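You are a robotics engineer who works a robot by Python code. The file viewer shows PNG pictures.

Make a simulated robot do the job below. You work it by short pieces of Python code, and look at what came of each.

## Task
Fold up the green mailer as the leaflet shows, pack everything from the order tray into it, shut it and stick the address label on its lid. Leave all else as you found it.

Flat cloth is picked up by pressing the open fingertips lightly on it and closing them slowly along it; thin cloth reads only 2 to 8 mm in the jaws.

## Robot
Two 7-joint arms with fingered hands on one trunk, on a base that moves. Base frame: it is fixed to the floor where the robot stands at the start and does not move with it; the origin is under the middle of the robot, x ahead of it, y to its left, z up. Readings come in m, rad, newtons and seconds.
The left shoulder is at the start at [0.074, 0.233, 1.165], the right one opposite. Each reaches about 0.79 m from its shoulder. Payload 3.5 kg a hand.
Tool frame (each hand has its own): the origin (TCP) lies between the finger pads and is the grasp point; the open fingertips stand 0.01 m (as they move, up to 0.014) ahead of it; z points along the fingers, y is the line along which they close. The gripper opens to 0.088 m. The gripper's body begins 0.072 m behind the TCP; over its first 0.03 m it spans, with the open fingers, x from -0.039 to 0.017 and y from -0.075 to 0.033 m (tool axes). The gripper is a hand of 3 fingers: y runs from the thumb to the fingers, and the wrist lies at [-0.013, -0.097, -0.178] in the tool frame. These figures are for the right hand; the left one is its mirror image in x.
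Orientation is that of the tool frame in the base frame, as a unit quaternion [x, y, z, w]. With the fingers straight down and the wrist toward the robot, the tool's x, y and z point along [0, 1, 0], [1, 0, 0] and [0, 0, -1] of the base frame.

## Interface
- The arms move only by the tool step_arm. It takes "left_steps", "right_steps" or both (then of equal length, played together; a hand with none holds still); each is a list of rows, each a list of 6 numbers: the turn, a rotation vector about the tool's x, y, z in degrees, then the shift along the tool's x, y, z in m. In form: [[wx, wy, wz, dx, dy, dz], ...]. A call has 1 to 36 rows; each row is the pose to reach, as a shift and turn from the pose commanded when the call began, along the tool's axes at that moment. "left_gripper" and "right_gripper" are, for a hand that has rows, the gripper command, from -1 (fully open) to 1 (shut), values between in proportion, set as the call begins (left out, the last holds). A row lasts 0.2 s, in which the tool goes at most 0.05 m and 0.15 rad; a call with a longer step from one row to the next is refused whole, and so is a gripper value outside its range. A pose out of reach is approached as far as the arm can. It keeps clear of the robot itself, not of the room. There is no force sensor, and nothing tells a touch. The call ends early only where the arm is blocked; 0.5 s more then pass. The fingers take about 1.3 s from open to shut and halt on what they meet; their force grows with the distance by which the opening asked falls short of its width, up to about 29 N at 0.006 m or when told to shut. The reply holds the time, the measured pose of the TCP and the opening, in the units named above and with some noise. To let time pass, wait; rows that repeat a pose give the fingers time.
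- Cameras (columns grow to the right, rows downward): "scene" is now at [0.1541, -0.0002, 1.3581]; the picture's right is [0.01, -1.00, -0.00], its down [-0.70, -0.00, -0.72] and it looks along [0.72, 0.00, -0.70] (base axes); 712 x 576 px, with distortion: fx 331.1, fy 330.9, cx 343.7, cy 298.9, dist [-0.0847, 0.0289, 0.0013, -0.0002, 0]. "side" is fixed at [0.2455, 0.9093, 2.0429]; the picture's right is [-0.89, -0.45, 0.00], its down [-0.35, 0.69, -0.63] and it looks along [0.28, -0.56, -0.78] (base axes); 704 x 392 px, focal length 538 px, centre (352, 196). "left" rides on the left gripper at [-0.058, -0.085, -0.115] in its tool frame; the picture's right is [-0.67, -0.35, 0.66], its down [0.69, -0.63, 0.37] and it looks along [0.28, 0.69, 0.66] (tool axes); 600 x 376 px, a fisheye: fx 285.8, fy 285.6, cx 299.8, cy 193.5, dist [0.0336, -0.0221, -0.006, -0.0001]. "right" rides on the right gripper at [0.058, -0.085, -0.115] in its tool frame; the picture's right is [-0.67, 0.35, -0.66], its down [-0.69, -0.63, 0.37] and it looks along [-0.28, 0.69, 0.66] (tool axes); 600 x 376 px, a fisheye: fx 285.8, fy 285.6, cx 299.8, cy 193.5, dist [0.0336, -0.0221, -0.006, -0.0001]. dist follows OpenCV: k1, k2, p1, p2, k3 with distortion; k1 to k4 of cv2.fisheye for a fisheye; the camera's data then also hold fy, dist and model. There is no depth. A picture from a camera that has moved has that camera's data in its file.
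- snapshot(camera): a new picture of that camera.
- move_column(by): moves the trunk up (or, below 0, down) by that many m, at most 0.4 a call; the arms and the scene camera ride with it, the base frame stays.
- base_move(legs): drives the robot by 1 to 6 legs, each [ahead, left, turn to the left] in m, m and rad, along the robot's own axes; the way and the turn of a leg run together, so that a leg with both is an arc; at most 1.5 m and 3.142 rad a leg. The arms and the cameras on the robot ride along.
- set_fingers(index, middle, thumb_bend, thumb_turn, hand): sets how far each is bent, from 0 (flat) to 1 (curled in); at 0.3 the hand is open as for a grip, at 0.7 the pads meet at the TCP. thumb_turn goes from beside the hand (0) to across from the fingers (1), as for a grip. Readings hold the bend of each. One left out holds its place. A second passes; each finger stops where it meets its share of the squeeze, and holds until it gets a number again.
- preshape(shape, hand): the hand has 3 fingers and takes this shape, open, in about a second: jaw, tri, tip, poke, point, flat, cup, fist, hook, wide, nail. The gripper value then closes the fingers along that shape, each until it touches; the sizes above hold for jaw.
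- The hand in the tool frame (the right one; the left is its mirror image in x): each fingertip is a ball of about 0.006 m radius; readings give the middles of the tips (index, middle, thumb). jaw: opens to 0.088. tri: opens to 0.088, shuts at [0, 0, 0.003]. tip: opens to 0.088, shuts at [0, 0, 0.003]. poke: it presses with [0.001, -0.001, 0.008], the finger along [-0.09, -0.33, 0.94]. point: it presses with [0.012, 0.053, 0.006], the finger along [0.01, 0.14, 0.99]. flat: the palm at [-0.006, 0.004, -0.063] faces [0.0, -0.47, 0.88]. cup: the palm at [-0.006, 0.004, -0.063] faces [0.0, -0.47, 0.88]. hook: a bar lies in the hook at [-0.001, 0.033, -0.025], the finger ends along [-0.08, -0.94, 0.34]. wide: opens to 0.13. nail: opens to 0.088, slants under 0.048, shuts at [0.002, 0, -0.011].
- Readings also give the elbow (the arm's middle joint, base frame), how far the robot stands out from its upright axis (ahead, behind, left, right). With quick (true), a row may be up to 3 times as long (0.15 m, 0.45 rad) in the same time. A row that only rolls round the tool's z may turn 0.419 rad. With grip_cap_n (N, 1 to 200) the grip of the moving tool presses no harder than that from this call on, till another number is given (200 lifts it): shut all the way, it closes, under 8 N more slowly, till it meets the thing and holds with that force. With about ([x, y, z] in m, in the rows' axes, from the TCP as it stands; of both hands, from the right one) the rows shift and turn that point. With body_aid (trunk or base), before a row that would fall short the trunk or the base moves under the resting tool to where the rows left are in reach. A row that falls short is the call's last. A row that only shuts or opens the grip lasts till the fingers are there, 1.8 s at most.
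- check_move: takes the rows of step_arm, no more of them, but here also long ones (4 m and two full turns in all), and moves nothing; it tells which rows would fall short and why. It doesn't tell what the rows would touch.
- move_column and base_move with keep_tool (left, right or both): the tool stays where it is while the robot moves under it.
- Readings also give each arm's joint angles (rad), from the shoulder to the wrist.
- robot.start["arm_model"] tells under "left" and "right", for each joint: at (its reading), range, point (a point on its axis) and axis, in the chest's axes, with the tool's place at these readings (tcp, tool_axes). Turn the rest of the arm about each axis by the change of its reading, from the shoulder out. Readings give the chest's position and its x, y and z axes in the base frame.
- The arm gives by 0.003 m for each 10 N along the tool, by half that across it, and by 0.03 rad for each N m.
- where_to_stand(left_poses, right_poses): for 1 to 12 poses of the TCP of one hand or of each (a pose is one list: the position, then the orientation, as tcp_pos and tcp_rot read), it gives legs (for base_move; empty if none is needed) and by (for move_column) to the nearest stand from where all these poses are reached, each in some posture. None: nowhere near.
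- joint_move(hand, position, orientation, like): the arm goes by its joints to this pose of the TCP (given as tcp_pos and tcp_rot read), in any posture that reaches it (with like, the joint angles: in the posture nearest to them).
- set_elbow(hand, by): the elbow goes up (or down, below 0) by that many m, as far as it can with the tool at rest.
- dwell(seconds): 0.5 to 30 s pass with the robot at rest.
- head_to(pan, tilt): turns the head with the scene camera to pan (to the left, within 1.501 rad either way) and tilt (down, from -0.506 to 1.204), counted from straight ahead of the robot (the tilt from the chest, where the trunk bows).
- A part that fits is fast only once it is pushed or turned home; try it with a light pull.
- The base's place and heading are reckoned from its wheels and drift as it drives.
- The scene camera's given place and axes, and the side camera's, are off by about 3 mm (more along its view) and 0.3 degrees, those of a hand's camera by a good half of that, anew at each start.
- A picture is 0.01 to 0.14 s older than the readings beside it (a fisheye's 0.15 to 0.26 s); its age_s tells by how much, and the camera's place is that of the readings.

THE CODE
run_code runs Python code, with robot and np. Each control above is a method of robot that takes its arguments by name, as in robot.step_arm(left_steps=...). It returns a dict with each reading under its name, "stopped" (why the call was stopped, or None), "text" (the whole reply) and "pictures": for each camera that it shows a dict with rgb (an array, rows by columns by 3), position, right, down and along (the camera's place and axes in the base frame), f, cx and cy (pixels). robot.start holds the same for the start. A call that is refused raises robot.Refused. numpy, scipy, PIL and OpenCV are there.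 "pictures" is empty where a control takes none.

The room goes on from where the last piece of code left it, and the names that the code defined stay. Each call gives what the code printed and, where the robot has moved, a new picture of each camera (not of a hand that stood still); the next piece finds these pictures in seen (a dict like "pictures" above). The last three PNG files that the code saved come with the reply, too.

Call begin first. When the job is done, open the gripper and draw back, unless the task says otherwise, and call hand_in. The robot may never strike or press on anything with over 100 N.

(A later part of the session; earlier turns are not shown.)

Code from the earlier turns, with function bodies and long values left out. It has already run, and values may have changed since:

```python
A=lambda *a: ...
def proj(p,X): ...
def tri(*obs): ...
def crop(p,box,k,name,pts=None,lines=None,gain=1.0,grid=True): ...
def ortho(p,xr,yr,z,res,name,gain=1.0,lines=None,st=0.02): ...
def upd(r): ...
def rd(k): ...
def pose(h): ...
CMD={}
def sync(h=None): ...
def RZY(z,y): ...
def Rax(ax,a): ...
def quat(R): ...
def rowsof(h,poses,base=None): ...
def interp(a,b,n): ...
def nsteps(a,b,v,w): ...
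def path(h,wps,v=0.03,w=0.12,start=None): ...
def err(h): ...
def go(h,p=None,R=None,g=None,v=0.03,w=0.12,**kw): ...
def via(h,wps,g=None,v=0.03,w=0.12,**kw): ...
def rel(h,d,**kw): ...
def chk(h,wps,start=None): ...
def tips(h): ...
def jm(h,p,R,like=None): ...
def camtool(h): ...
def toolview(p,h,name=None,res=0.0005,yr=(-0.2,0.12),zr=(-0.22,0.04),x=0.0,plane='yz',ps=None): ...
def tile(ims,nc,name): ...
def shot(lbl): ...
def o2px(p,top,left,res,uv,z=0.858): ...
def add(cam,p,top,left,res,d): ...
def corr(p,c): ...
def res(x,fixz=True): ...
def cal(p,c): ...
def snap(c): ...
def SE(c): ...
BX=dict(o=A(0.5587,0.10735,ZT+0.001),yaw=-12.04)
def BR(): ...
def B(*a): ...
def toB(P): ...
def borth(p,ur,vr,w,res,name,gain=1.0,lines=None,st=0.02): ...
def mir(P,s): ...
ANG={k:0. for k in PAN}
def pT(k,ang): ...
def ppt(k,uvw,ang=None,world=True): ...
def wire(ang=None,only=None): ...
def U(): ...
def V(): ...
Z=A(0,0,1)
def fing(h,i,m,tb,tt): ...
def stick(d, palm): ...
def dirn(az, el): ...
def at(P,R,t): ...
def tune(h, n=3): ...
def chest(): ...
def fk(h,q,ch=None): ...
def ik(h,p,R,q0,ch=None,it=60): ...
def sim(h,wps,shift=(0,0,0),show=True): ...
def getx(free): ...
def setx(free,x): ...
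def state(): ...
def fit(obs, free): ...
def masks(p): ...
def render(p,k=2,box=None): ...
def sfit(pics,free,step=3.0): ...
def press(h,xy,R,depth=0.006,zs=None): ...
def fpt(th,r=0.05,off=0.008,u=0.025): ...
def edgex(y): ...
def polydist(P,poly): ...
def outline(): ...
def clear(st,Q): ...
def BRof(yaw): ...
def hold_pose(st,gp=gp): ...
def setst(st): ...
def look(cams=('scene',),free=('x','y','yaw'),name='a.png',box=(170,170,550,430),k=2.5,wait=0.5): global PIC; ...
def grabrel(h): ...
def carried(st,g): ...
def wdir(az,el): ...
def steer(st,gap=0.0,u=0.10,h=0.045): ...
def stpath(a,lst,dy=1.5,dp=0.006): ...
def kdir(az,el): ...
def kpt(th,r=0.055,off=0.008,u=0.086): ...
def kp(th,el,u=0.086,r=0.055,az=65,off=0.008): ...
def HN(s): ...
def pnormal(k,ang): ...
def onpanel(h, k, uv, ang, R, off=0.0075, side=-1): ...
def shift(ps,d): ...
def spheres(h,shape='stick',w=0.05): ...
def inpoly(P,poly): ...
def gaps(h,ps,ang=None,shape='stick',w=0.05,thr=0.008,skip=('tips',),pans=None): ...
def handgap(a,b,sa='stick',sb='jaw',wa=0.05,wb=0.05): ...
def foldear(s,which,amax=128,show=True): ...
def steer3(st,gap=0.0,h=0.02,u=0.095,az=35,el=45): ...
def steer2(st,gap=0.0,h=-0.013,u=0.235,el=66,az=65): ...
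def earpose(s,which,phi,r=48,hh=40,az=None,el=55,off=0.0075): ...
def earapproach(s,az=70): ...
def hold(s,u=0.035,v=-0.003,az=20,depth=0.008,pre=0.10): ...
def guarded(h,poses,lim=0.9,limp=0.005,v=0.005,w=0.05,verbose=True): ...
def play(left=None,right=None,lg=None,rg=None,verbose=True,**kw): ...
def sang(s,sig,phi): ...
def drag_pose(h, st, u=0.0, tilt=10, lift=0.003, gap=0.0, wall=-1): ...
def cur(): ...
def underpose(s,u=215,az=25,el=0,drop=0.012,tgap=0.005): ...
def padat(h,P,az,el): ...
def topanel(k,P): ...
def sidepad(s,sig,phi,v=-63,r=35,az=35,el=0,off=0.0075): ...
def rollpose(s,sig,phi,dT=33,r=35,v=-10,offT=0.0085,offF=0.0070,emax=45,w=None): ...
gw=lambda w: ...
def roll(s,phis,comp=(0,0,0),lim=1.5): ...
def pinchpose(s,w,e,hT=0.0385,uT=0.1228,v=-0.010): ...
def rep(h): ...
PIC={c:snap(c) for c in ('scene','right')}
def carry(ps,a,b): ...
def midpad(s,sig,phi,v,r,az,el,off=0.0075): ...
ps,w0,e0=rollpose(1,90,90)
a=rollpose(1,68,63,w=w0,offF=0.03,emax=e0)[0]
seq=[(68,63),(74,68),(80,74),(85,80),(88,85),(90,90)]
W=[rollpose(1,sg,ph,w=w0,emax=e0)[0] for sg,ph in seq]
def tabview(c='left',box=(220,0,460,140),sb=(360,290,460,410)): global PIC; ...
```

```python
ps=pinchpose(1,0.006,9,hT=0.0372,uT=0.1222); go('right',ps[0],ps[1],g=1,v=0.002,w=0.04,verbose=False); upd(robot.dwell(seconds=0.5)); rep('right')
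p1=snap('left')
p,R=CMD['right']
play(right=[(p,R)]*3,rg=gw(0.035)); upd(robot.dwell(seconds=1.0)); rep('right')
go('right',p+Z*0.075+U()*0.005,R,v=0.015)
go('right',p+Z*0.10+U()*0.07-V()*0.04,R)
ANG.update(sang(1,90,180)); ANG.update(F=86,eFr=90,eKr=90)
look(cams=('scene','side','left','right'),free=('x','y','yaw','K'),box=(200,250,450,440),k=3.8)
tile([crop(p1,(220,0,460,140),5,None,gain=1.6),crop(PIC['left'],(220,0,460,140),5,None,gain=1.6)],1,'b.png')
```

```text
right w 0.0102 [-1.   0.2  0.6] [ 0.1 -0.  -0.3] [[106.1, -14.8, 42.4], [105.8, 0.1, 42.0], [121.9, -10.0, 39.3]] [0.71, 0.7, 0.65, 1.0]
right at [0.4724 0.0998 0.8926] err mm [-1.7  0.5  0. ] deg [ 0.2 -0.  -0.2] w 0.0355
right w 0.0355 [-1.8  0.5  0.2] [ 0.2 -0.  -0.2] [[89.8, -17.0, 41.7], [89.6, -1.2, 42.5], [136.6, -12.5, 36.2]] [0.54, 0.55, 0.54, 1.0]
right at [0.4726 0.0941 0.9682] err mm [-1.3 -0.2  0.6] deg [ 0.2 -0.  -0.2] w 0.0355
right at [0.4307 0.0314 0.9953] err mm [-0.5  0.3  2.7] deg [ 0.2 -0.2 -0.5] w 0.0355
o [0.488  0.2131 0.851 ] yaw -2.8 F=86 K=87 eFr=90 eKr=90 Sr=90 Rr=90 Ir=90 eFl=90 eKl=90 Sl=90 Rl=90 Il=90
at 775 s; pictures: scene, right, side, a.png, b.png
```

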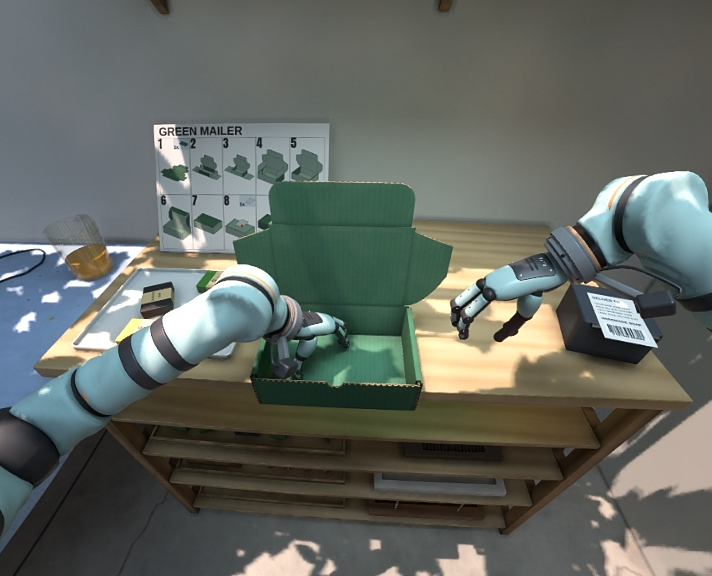

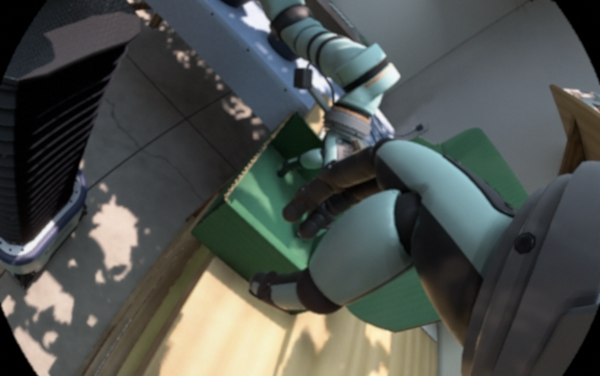

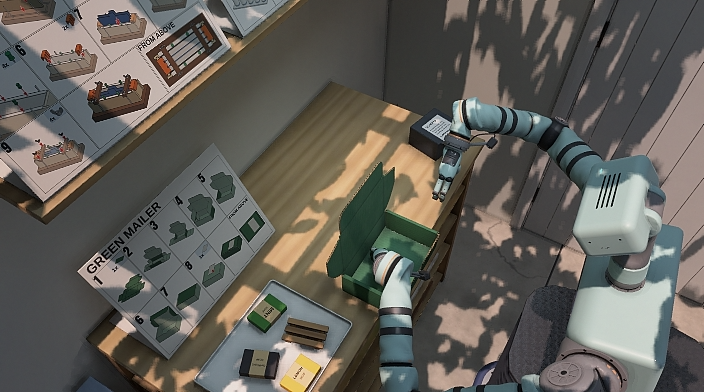

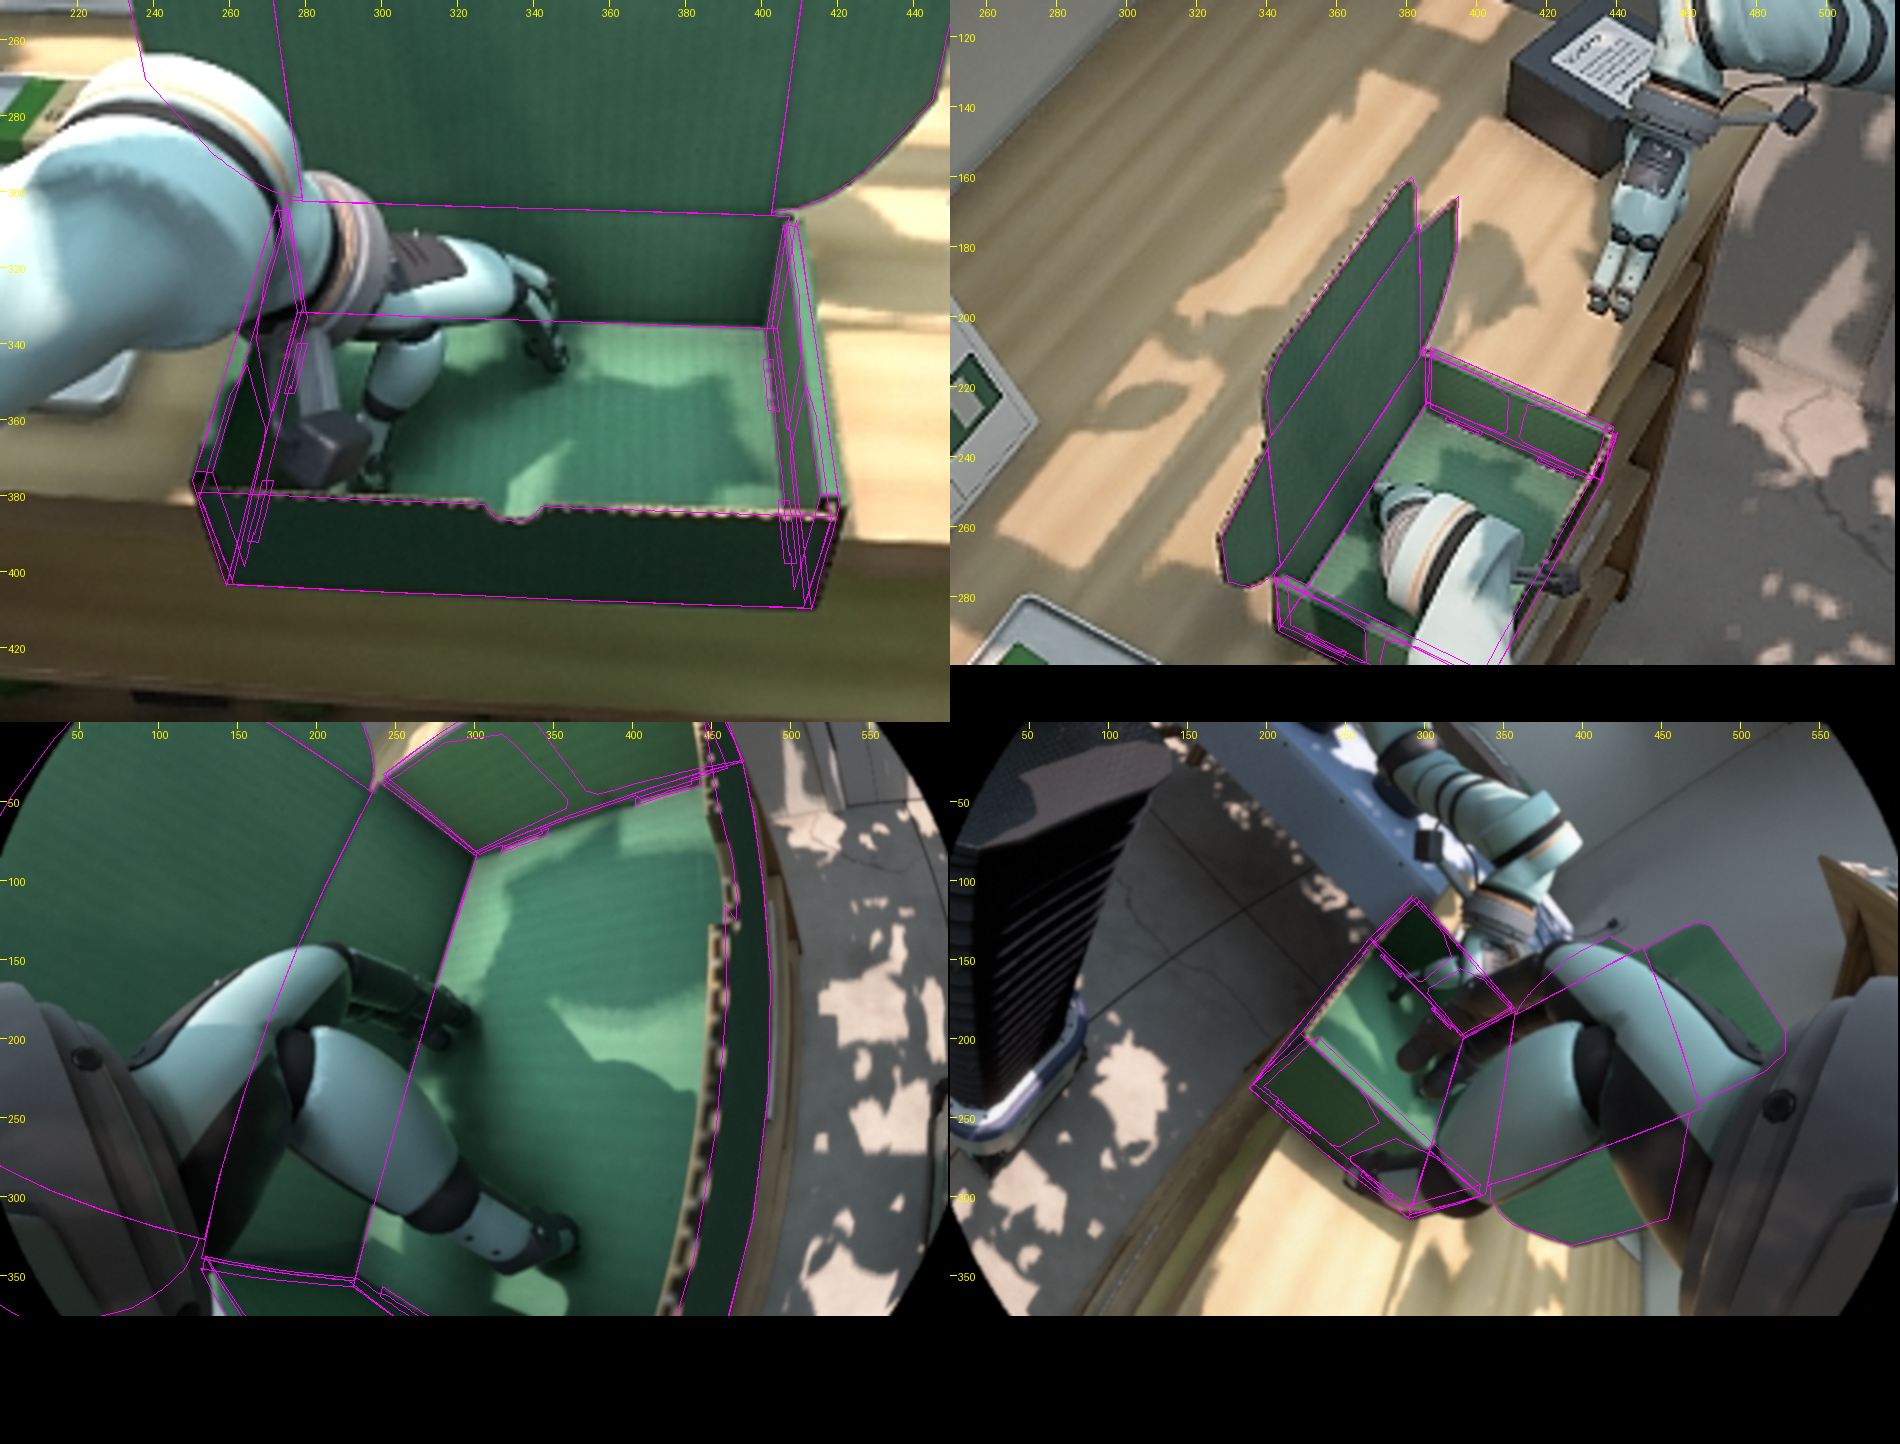

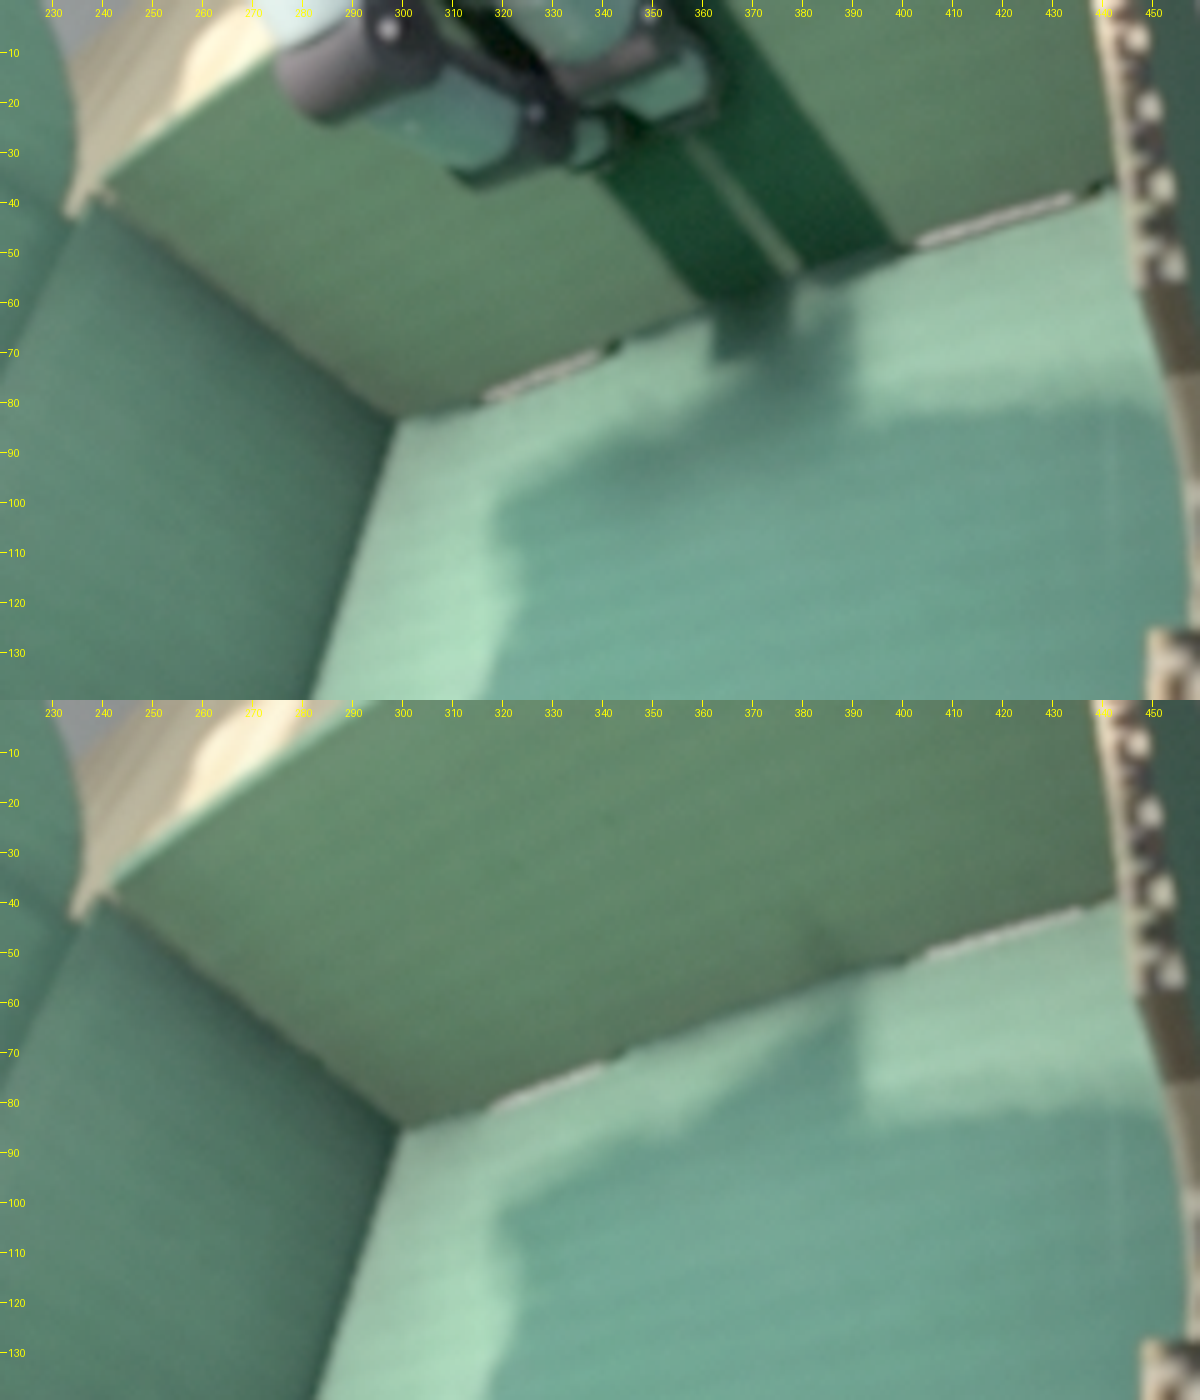

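```python
p,R=CMD['left']
go('left',p+Z*0.012,R,v=0.006); p=CMD['left'][0]
print(gaps('left',pose('left'),shape='jaw',w=0.088,thr=0.05,skip=(),pans=['K','lid']),toB(tips('left')))
go('left',p+V()*0.064,R,v=0.007)
go('left',p+V()*0.045,R,v=0.01,verbose=False)
go('left',p+V()*0.04+Z*0.13,R,v=0.02)
BX['o']=BX['o']+V()*0.048
Rl=RZY(-Z,wdir(-20,0))
go('left',A(0.53,0.43,1.04),Rl)
look(cams=('scene','side','left','right'),free=('x','y','yaw','K'),box=(40,170,470,450),k=2.2)
```

```text
left at [0.4986 0.2413 0.8691] err mm [-0.  -1.5  2.9] deg [ 0.  -0.2 -0.1] w 0.0808
['fing/K 12', 'fing/lid 25', 'tips/table 10'] [[ 0.0105  0.0408  0.0172]
 [-0.0006  0.0513  0.0148]
 [-0.0643 -0.0252  0.0163]]
left at [0.564  0.2381 0.8689] err mm [ 1.5 -1.6  2.7] deg [ 0.  -0.2 -0.1] w 0.0804
left at [0.5385 0.2382 0.9984] err mm [-0.1 -2.7  2.2] deg [ 0.  -0.2 -0.1] w 0.0805
left at [0.531  0.4289 1.0426] err mm [ 1.  -1.1  2.6] deg [-0.2  0.  -0.1] w 0.0805
o [0.5417 0.2109 0.851 ] yaw -2.4 F=86 K=88 eFr=90 eKr=90 Sr=90 Rr=90 Ir=90 eFl=90 eKl=90 Sl=90 Rl=90 Il=90
at 786 s; pictures: scene, left, side, a.png
```

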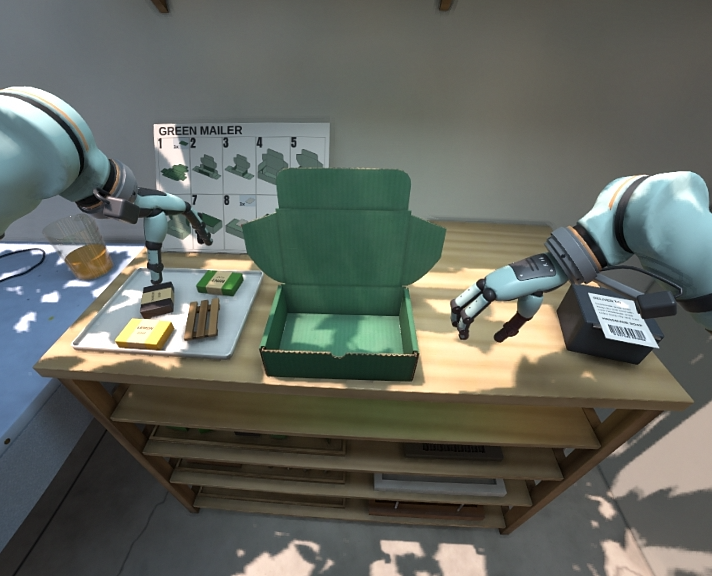

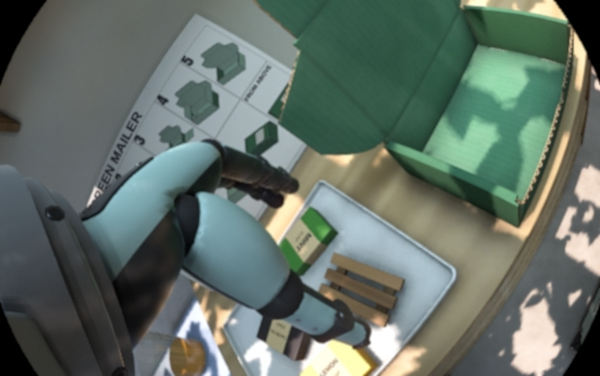

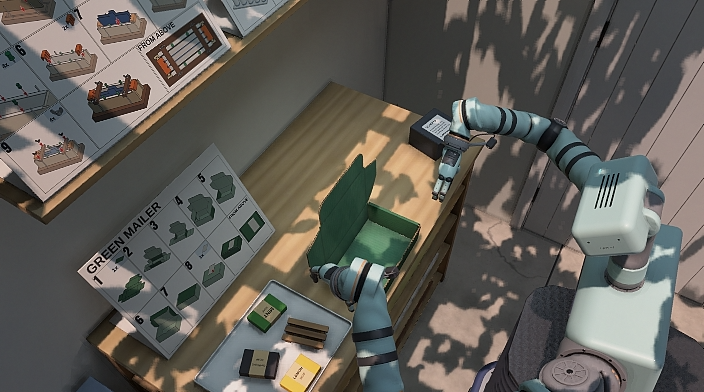

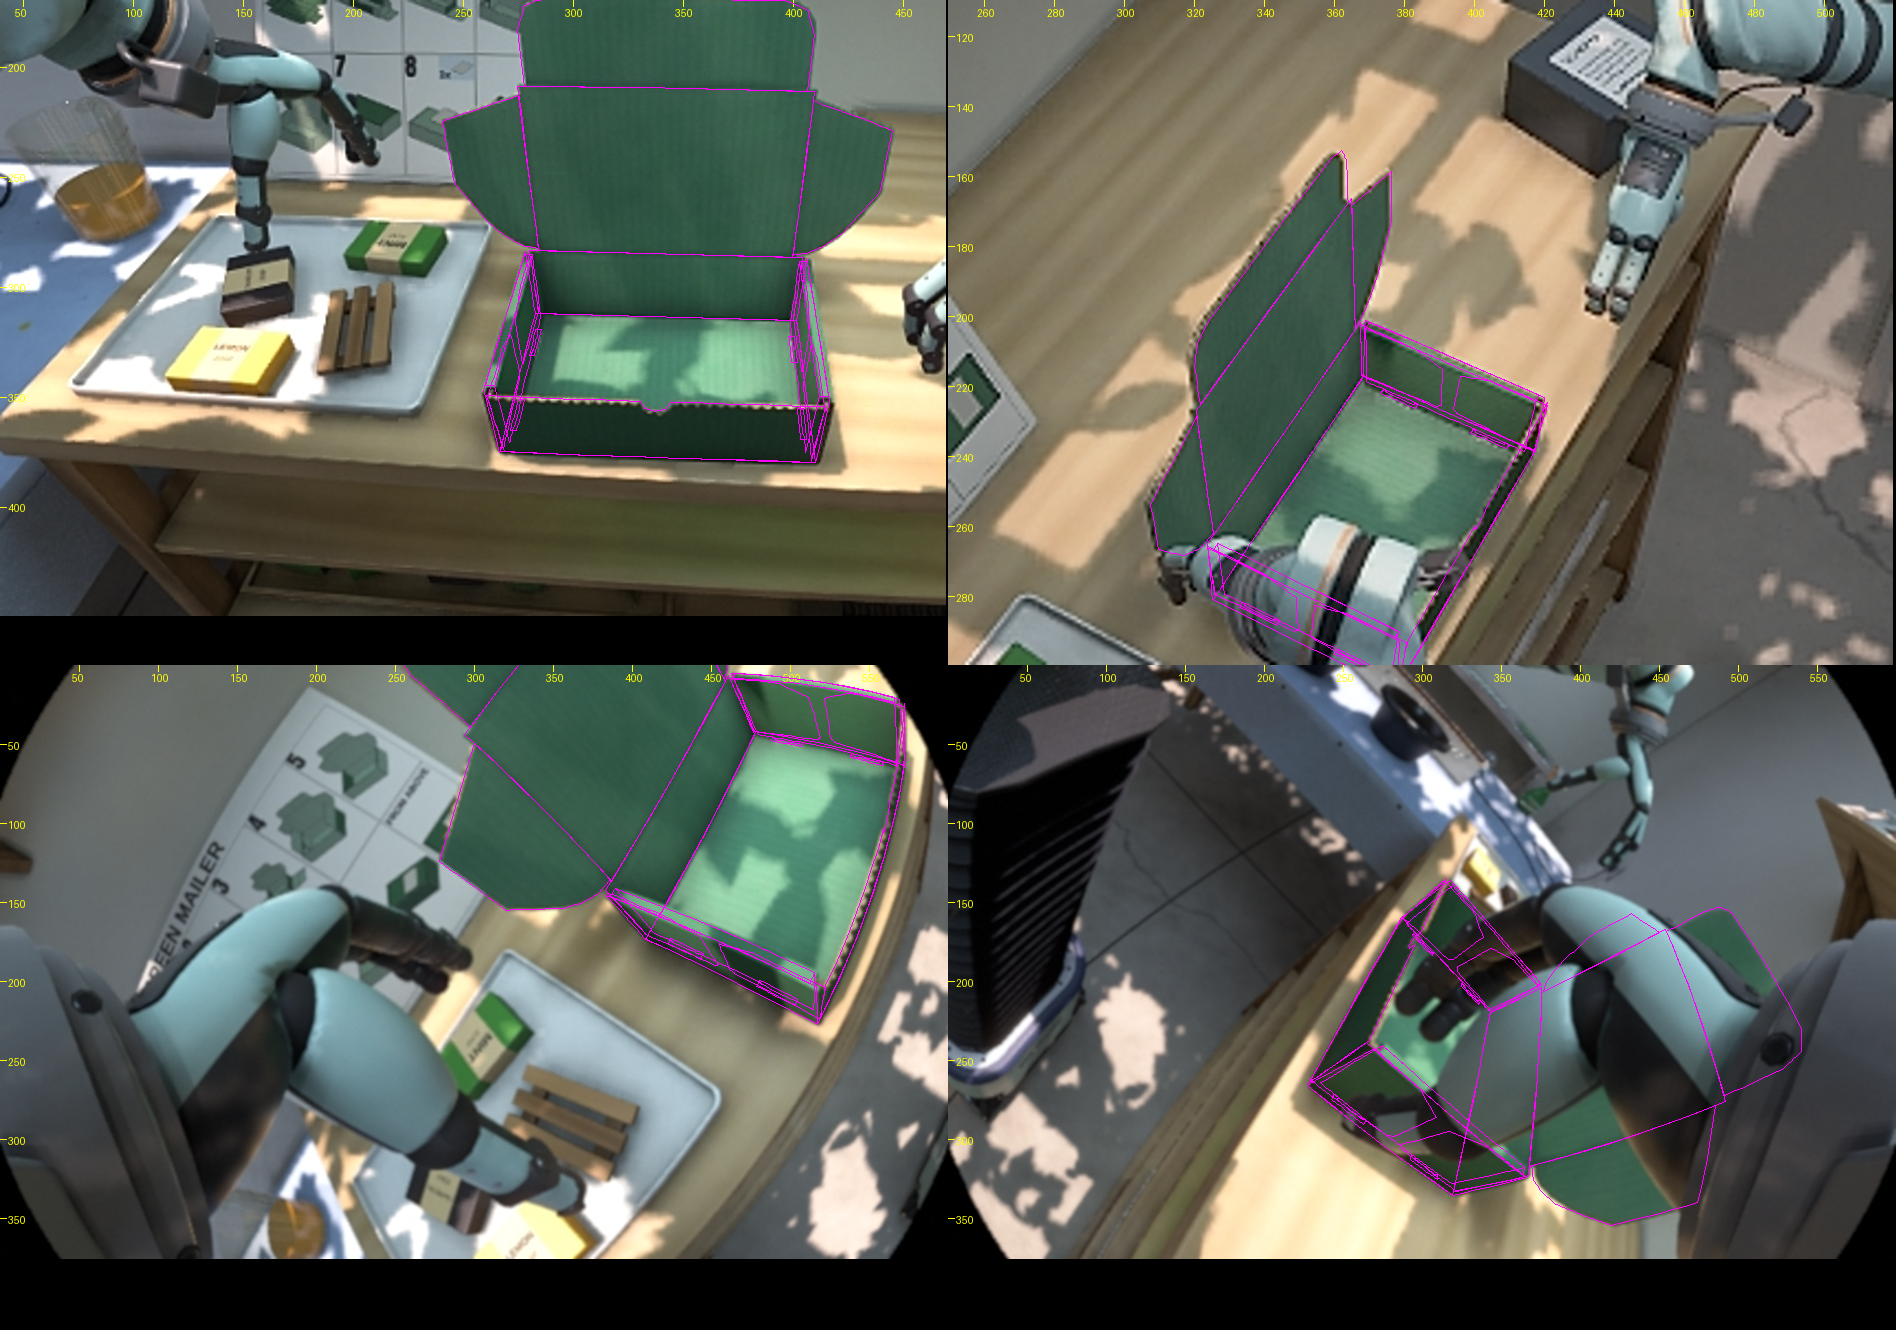

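```python
go('right',A(0.35,-0.10,1.02),RZY(-Z,wdir(50,0)),g=-1)
go('left',A(0.49,0.45,1.07),Rl)
r=upd(robot.base_move(legs=[[0.045,0.11,0]])); sync(); print(rd('robot x, y, heading'))
upd(robot.head_to(pan=0.35,tilt=0.55))
go('left',A(0.58,0.66,1.03),RZY(-Z,wdir(-10,0)))
upd(robot.dwell(seconds=0.5))
T1={c:snap(c) for c in ('scene','left','side')}
tile([ortho(T1[c],(0.49,0.79),(0.37,0.72),0.875,0.0005,None,gain=1.3) for c in T1],2,'a.png')
```

```text
right at [ 0.3459 -0.1011  1.0193] err mm [-4.1 -1.1 -0.7] deg [-0.1  0.1 -0.1] w 0.086
left at [0.4907 0.4483 1.0692] err mm [ 0.7 -1.7 -0.8] deg [-0.  -0.2 -0. ] w 0.0805
[-0.0051, 0.3133, -0.0]
left at [0.5799 0.6606 1.0296] err mm [-0.1  0.6 -0.4] deg [ 0.   0.2 -0.1] w 0.0805
at 796 s; pictures: scene, right, left, side, a.png
```

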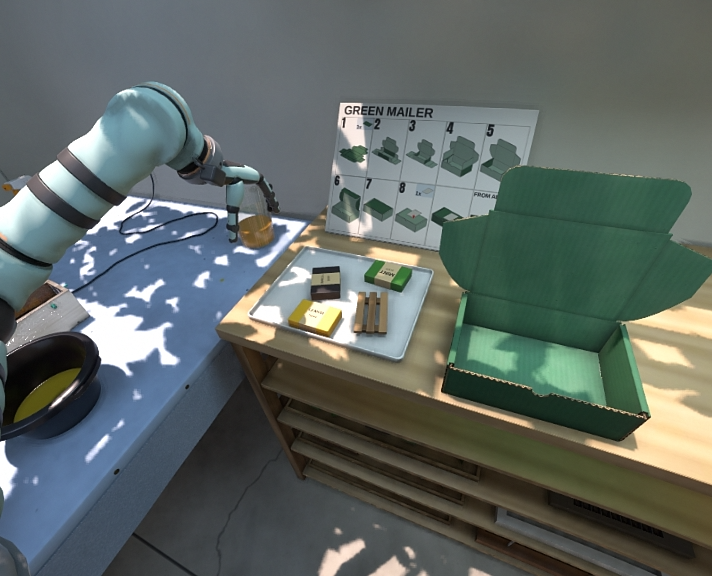

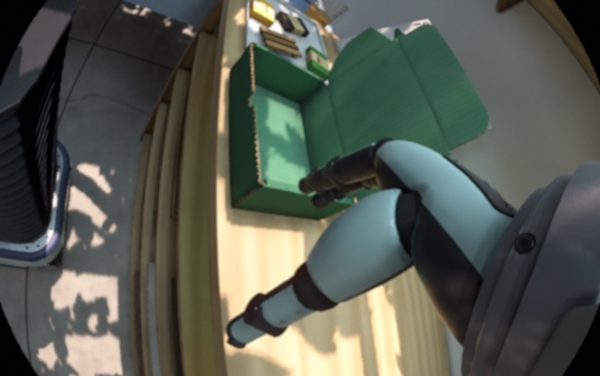

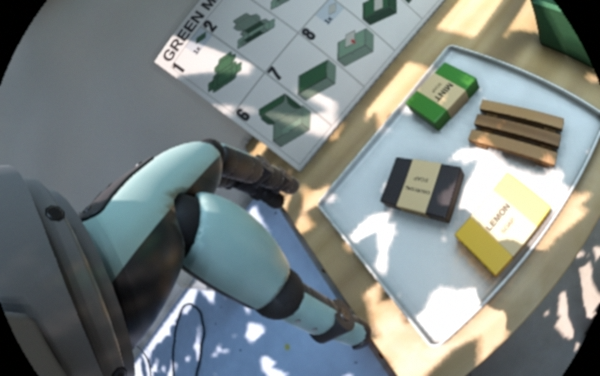

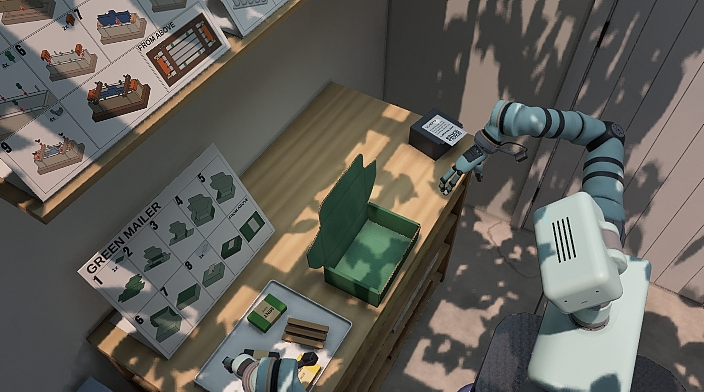

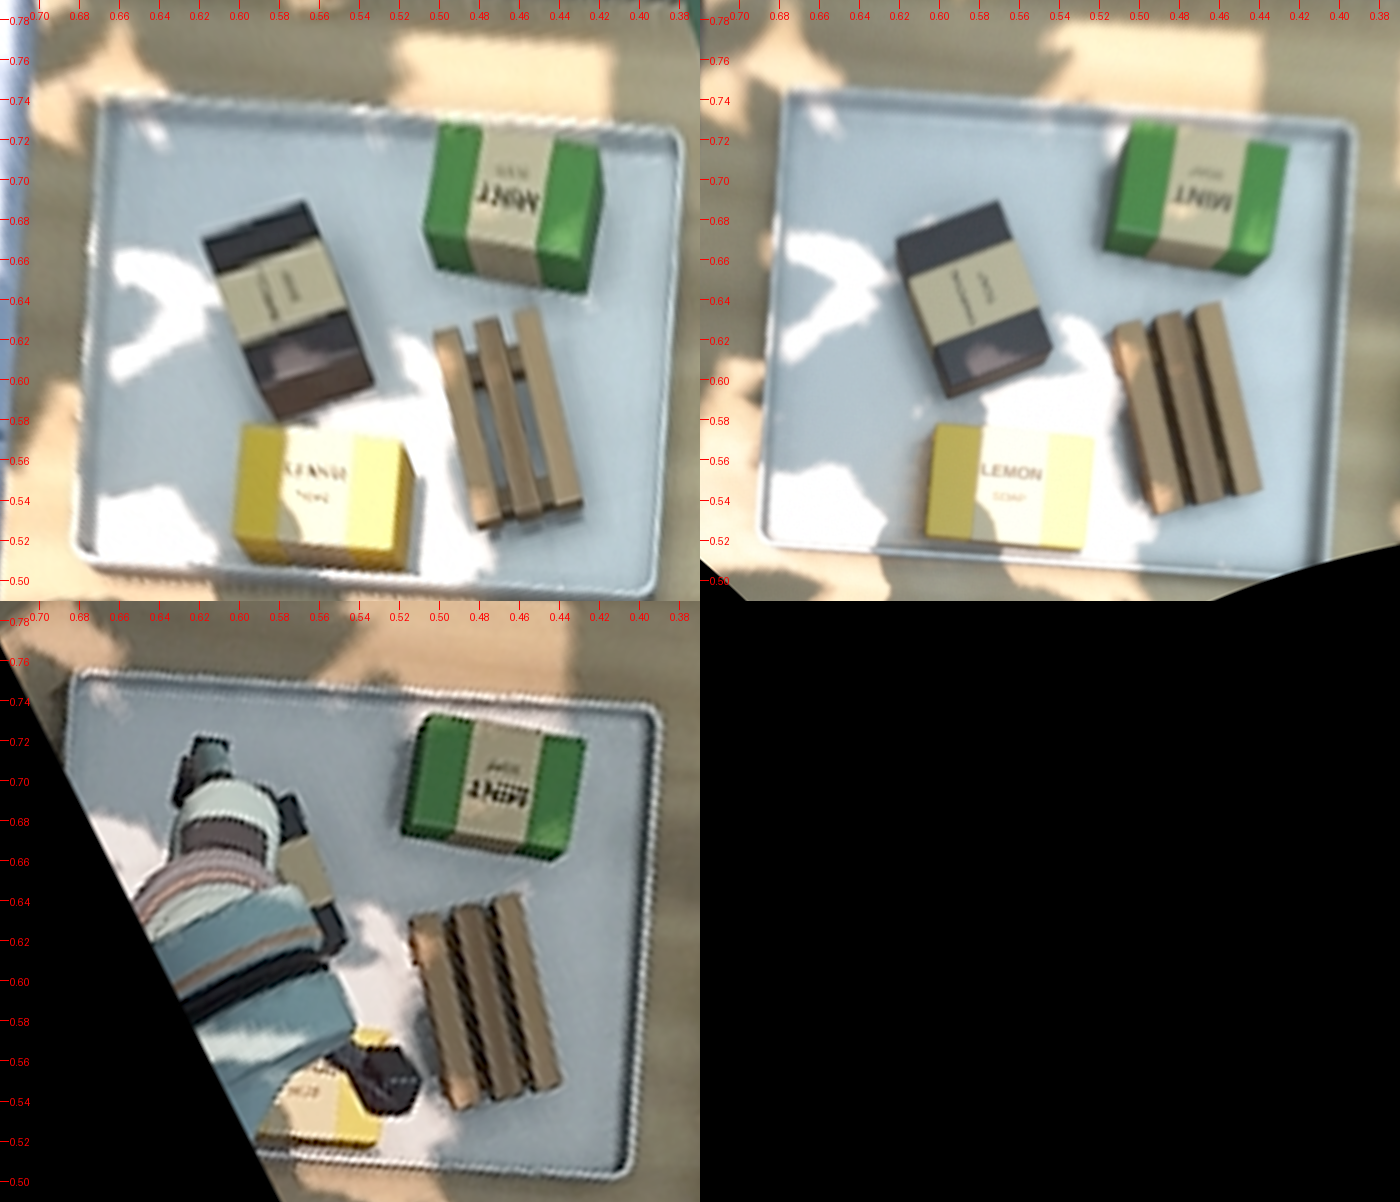

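```python
def o2px(c,q): return proj(T1[c],A(0.79-q[1]*0.0005,0.72-q[0]*0.0005,0.875))
def tr(a,b): return tri((T1['scene'],o2px('scene',a)),(T1['left'],o2px('left',b)))
for n,a,b in (('char FL',(202,240),(195,239)),('char FR',(305,201),(299,201)),('char botL',(277,421),(247,399)),('char botR',(375,383),(349,362)),('mint FL',(440,123),(432,121)),('mint FR',(598,143),(588,146)),('mint botR',(586,293),(551,274)),('mint botL',(435,268),(403,249)),('lem FL',(241,425),(235,424)),('lem FR',(399,427),(394,429)),('dish FL',(434,332),(423,324)),('dish NR',(582,503),(562,490)),('tray FL',(98,92),(83,89)),('tray FR',(684,128),(658,120)),('tray NL',(73,556),(56,546))):
    print(n,*tr(a,b))
IT={'lemon':[0.548,0.563,-92,0.079,0.058,0.852,0.873],'mint':[0.697,0.4676,-99,0.079,0.057,0.852,0.873],'char':[0.6445,0.582,20,0.078,0.055,0.852,0.873],'dish':[0.589,0.467,12,0.096,0.050,0.852,0.868]}
def itl(k):
    x,y,az,L,Wd,z0,z1=IT[k]; a=wdir(az,0); b=wdir(az+90,0)
    C=[A(x,y,0)+a*L/2*i+b*Wd/2*j for i,j in ((1,1),(1,-1),(-1,-1),(-1,1),(1,1))]
    return [[c+Z*z for c in C] for z in (z0,z1)]
LL=sum([itl(k) for k in IT],[])
tile([crop(T1['scene'],(275,245,435,350),5.9,None,lines=LL),crop(T1['left'],(370,50,580,290),4,None,lines=LL)],2,'a.png')
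```

```text
char FL [0.6744 0.6222 0.8704] [0.3, 0.6]
char FR [0.693  0.5695 0.8714] [0.3, 0.5]
char botL [0.5995 0.5942 0.853 ] [0.3, 0.6]
char botR [0.6171 0.5406 0.8566] [0.2, 0.3]
mint FL [0.7342 0.5018 0.8703] [0.1, 0.2]
mint FR [0.7221 0.4219 0.8707] [0.6, 0.9]
mint botR [0.6658 0.431  0.8545] [0.1, 0.1]
mint botL [0.6797 0.5105 0.8538] [0.0, 0.1]
lem FL [0.5797 0.6018 0.8718] [0.4, 0.8]
lem FR [0.577  0.5216 0.8732] [0.6, 1.1]
dish FL [0.6316 0.5056 0.8679] [0.1, 0.1]
dish NR [0.5476 0.4313 0.8639] [0.1, 0.2]
tray FL [0.7592 0.6809 0.8623] [0.5, 0.9]
tray FR [0.7428 0.3791 0.8615] [0.2, 0.3]
tray NL [0.5192 0.6934 0.8646] [1.0, 1.8]
at 796 s; pictures: a.png
```

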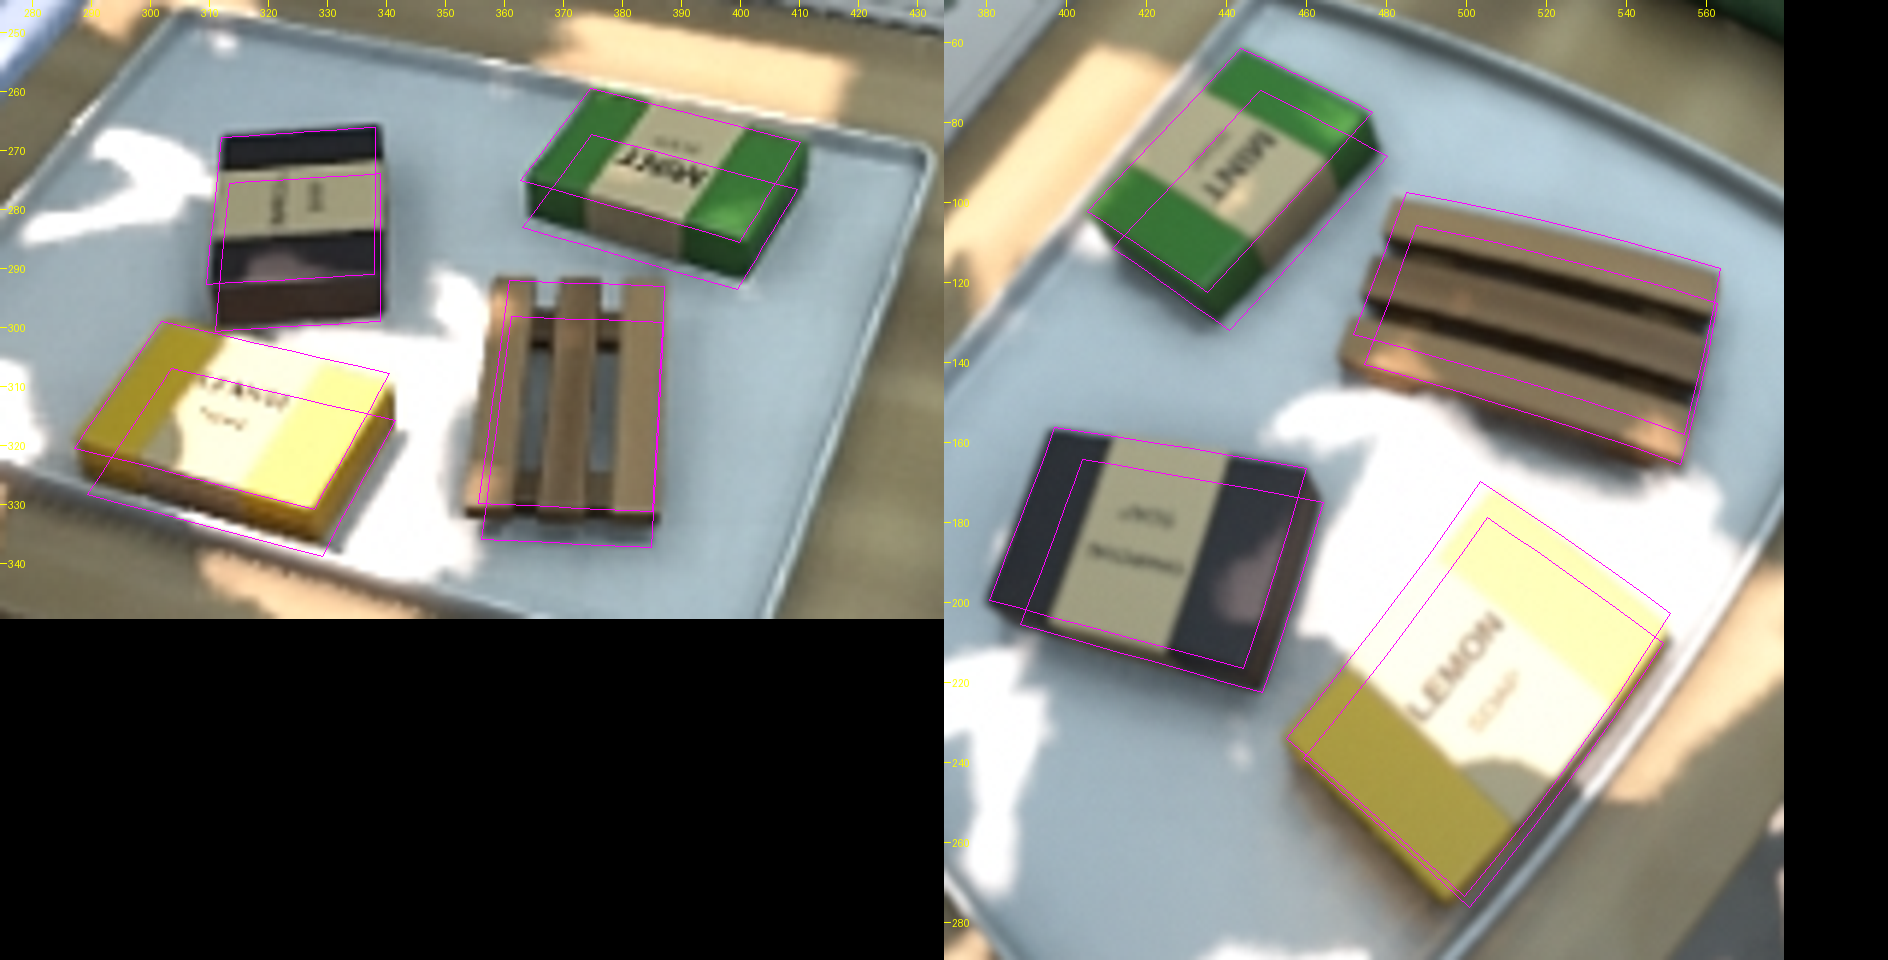

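```python
IT['lemon'][:2]=[0.5495,0.5625]; IT['mint'][:2]=[0.6995,0.4665]; IT['char'][:2]=[0.646,0.582]; IT['dish'][:2]=[0.589,0.469]; IT['dish'][4]=0.053
for k in IT: IT[k][5]=0.853; IT[k][6]=0.8715 if k!='dish' else 0.866
upd(robot.head_to(pan=0.0,tilt=0.55))
upd(robot.preshape(shape='wide',hand='left'))
PIC={'scene':snap('scene')}; sfit([PIC['scene']],['x','y','yaw'])
def gpose(k,az=None,z=0.8652): 
    x,y,a=IT[k][:3]; return (A(x,y,z),RZY(-Z,wdir(a if az is None else az,0)))
def ppose(u,v=-0.004,z=0.8655): 
    P=B(u,v,0); return (A(P[0],P[1],z),RZY(-Z,V()))
for k,u in (('lemon',0.063),('char',0.0),('mint',-0.063)):
    g=gpose(k); q=ppose(u); W=[shift(g,Z*0.1),g,shift(g,Z*0.13),shift(q,Z*0.13),q]
    print(k,chk('left',W).split('\n')[0],gaps('left',q,shape='jaw',w=0.092,thr=0.02,skip=(),pans=['F','K','lid','Ir','Il','Rr','Rl']))
g=gpose('lemon')
go('left',*shift(g,Z*0.06),g=-0.55)
tune('left',2); print(rd('left_fingertips'),rd('left_grip_width'))
go('left',*shift(g,Z*0.022),v=0.01)
upd(robot.dwell(seconds=0.5)); P1={c:snap(c) for c in ('scene','left')}
LL=sum([itl(k) for k in IT],[])
tile([crop(P1['scene'],(100,220,300,370),4.7,None,lines=LL,pts=tips('left')),crop(P1['left'],(150,76,450,376),3,None,lines=LL,pts=tips('left'))],2,'a.png')
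```

```text
o [0.5398 0.2081 0.851 ] yaw -2.5 F=86 K=88 eFr=90 eKr=90 Sr=90 Rr=90 Ir=90 eFl=90 eKl=90 Sl=90 Rl=90 Il=90
lemon every row is in reach ['tips/F 13', 'fing/K 13', 'tips/table 7']
char every row is in reach ['tips/F 13', 'fing/K 13', 'tips/table 7']
mint left hand would fall short: row 1, 2, 3, 4 (row 1: the arm is stretched; short by 0.044 m and 0.279 rad; another posture of the arm reaches the last pose; with body_aid the robot looks for a place from which the rows are in reach) ['tips/F 13', 'fing/K 13', 'tips/table 7']
left at [0.5478 0.5608 0.9264] err mm [-1.7 -1.7  1.2] deg [-0.2  0.  -0.1] w 0.1014
tune left [-1.7  0.2  0.3] [-0.17  0.    0.05]
[[-0.0055, 0.0566, -0.0007], [0.0092, 0.0566, 0.0], [-0.0007, -0.0571, -0.0023]] 0.1014
left at [0.5503 0.562  0.8892] err mm [ 0.8 -0.5  2. ] deg [-0.2  0.   0.1] w 0.1014
at 806 s; pictures: scene, left, side, a.png
```

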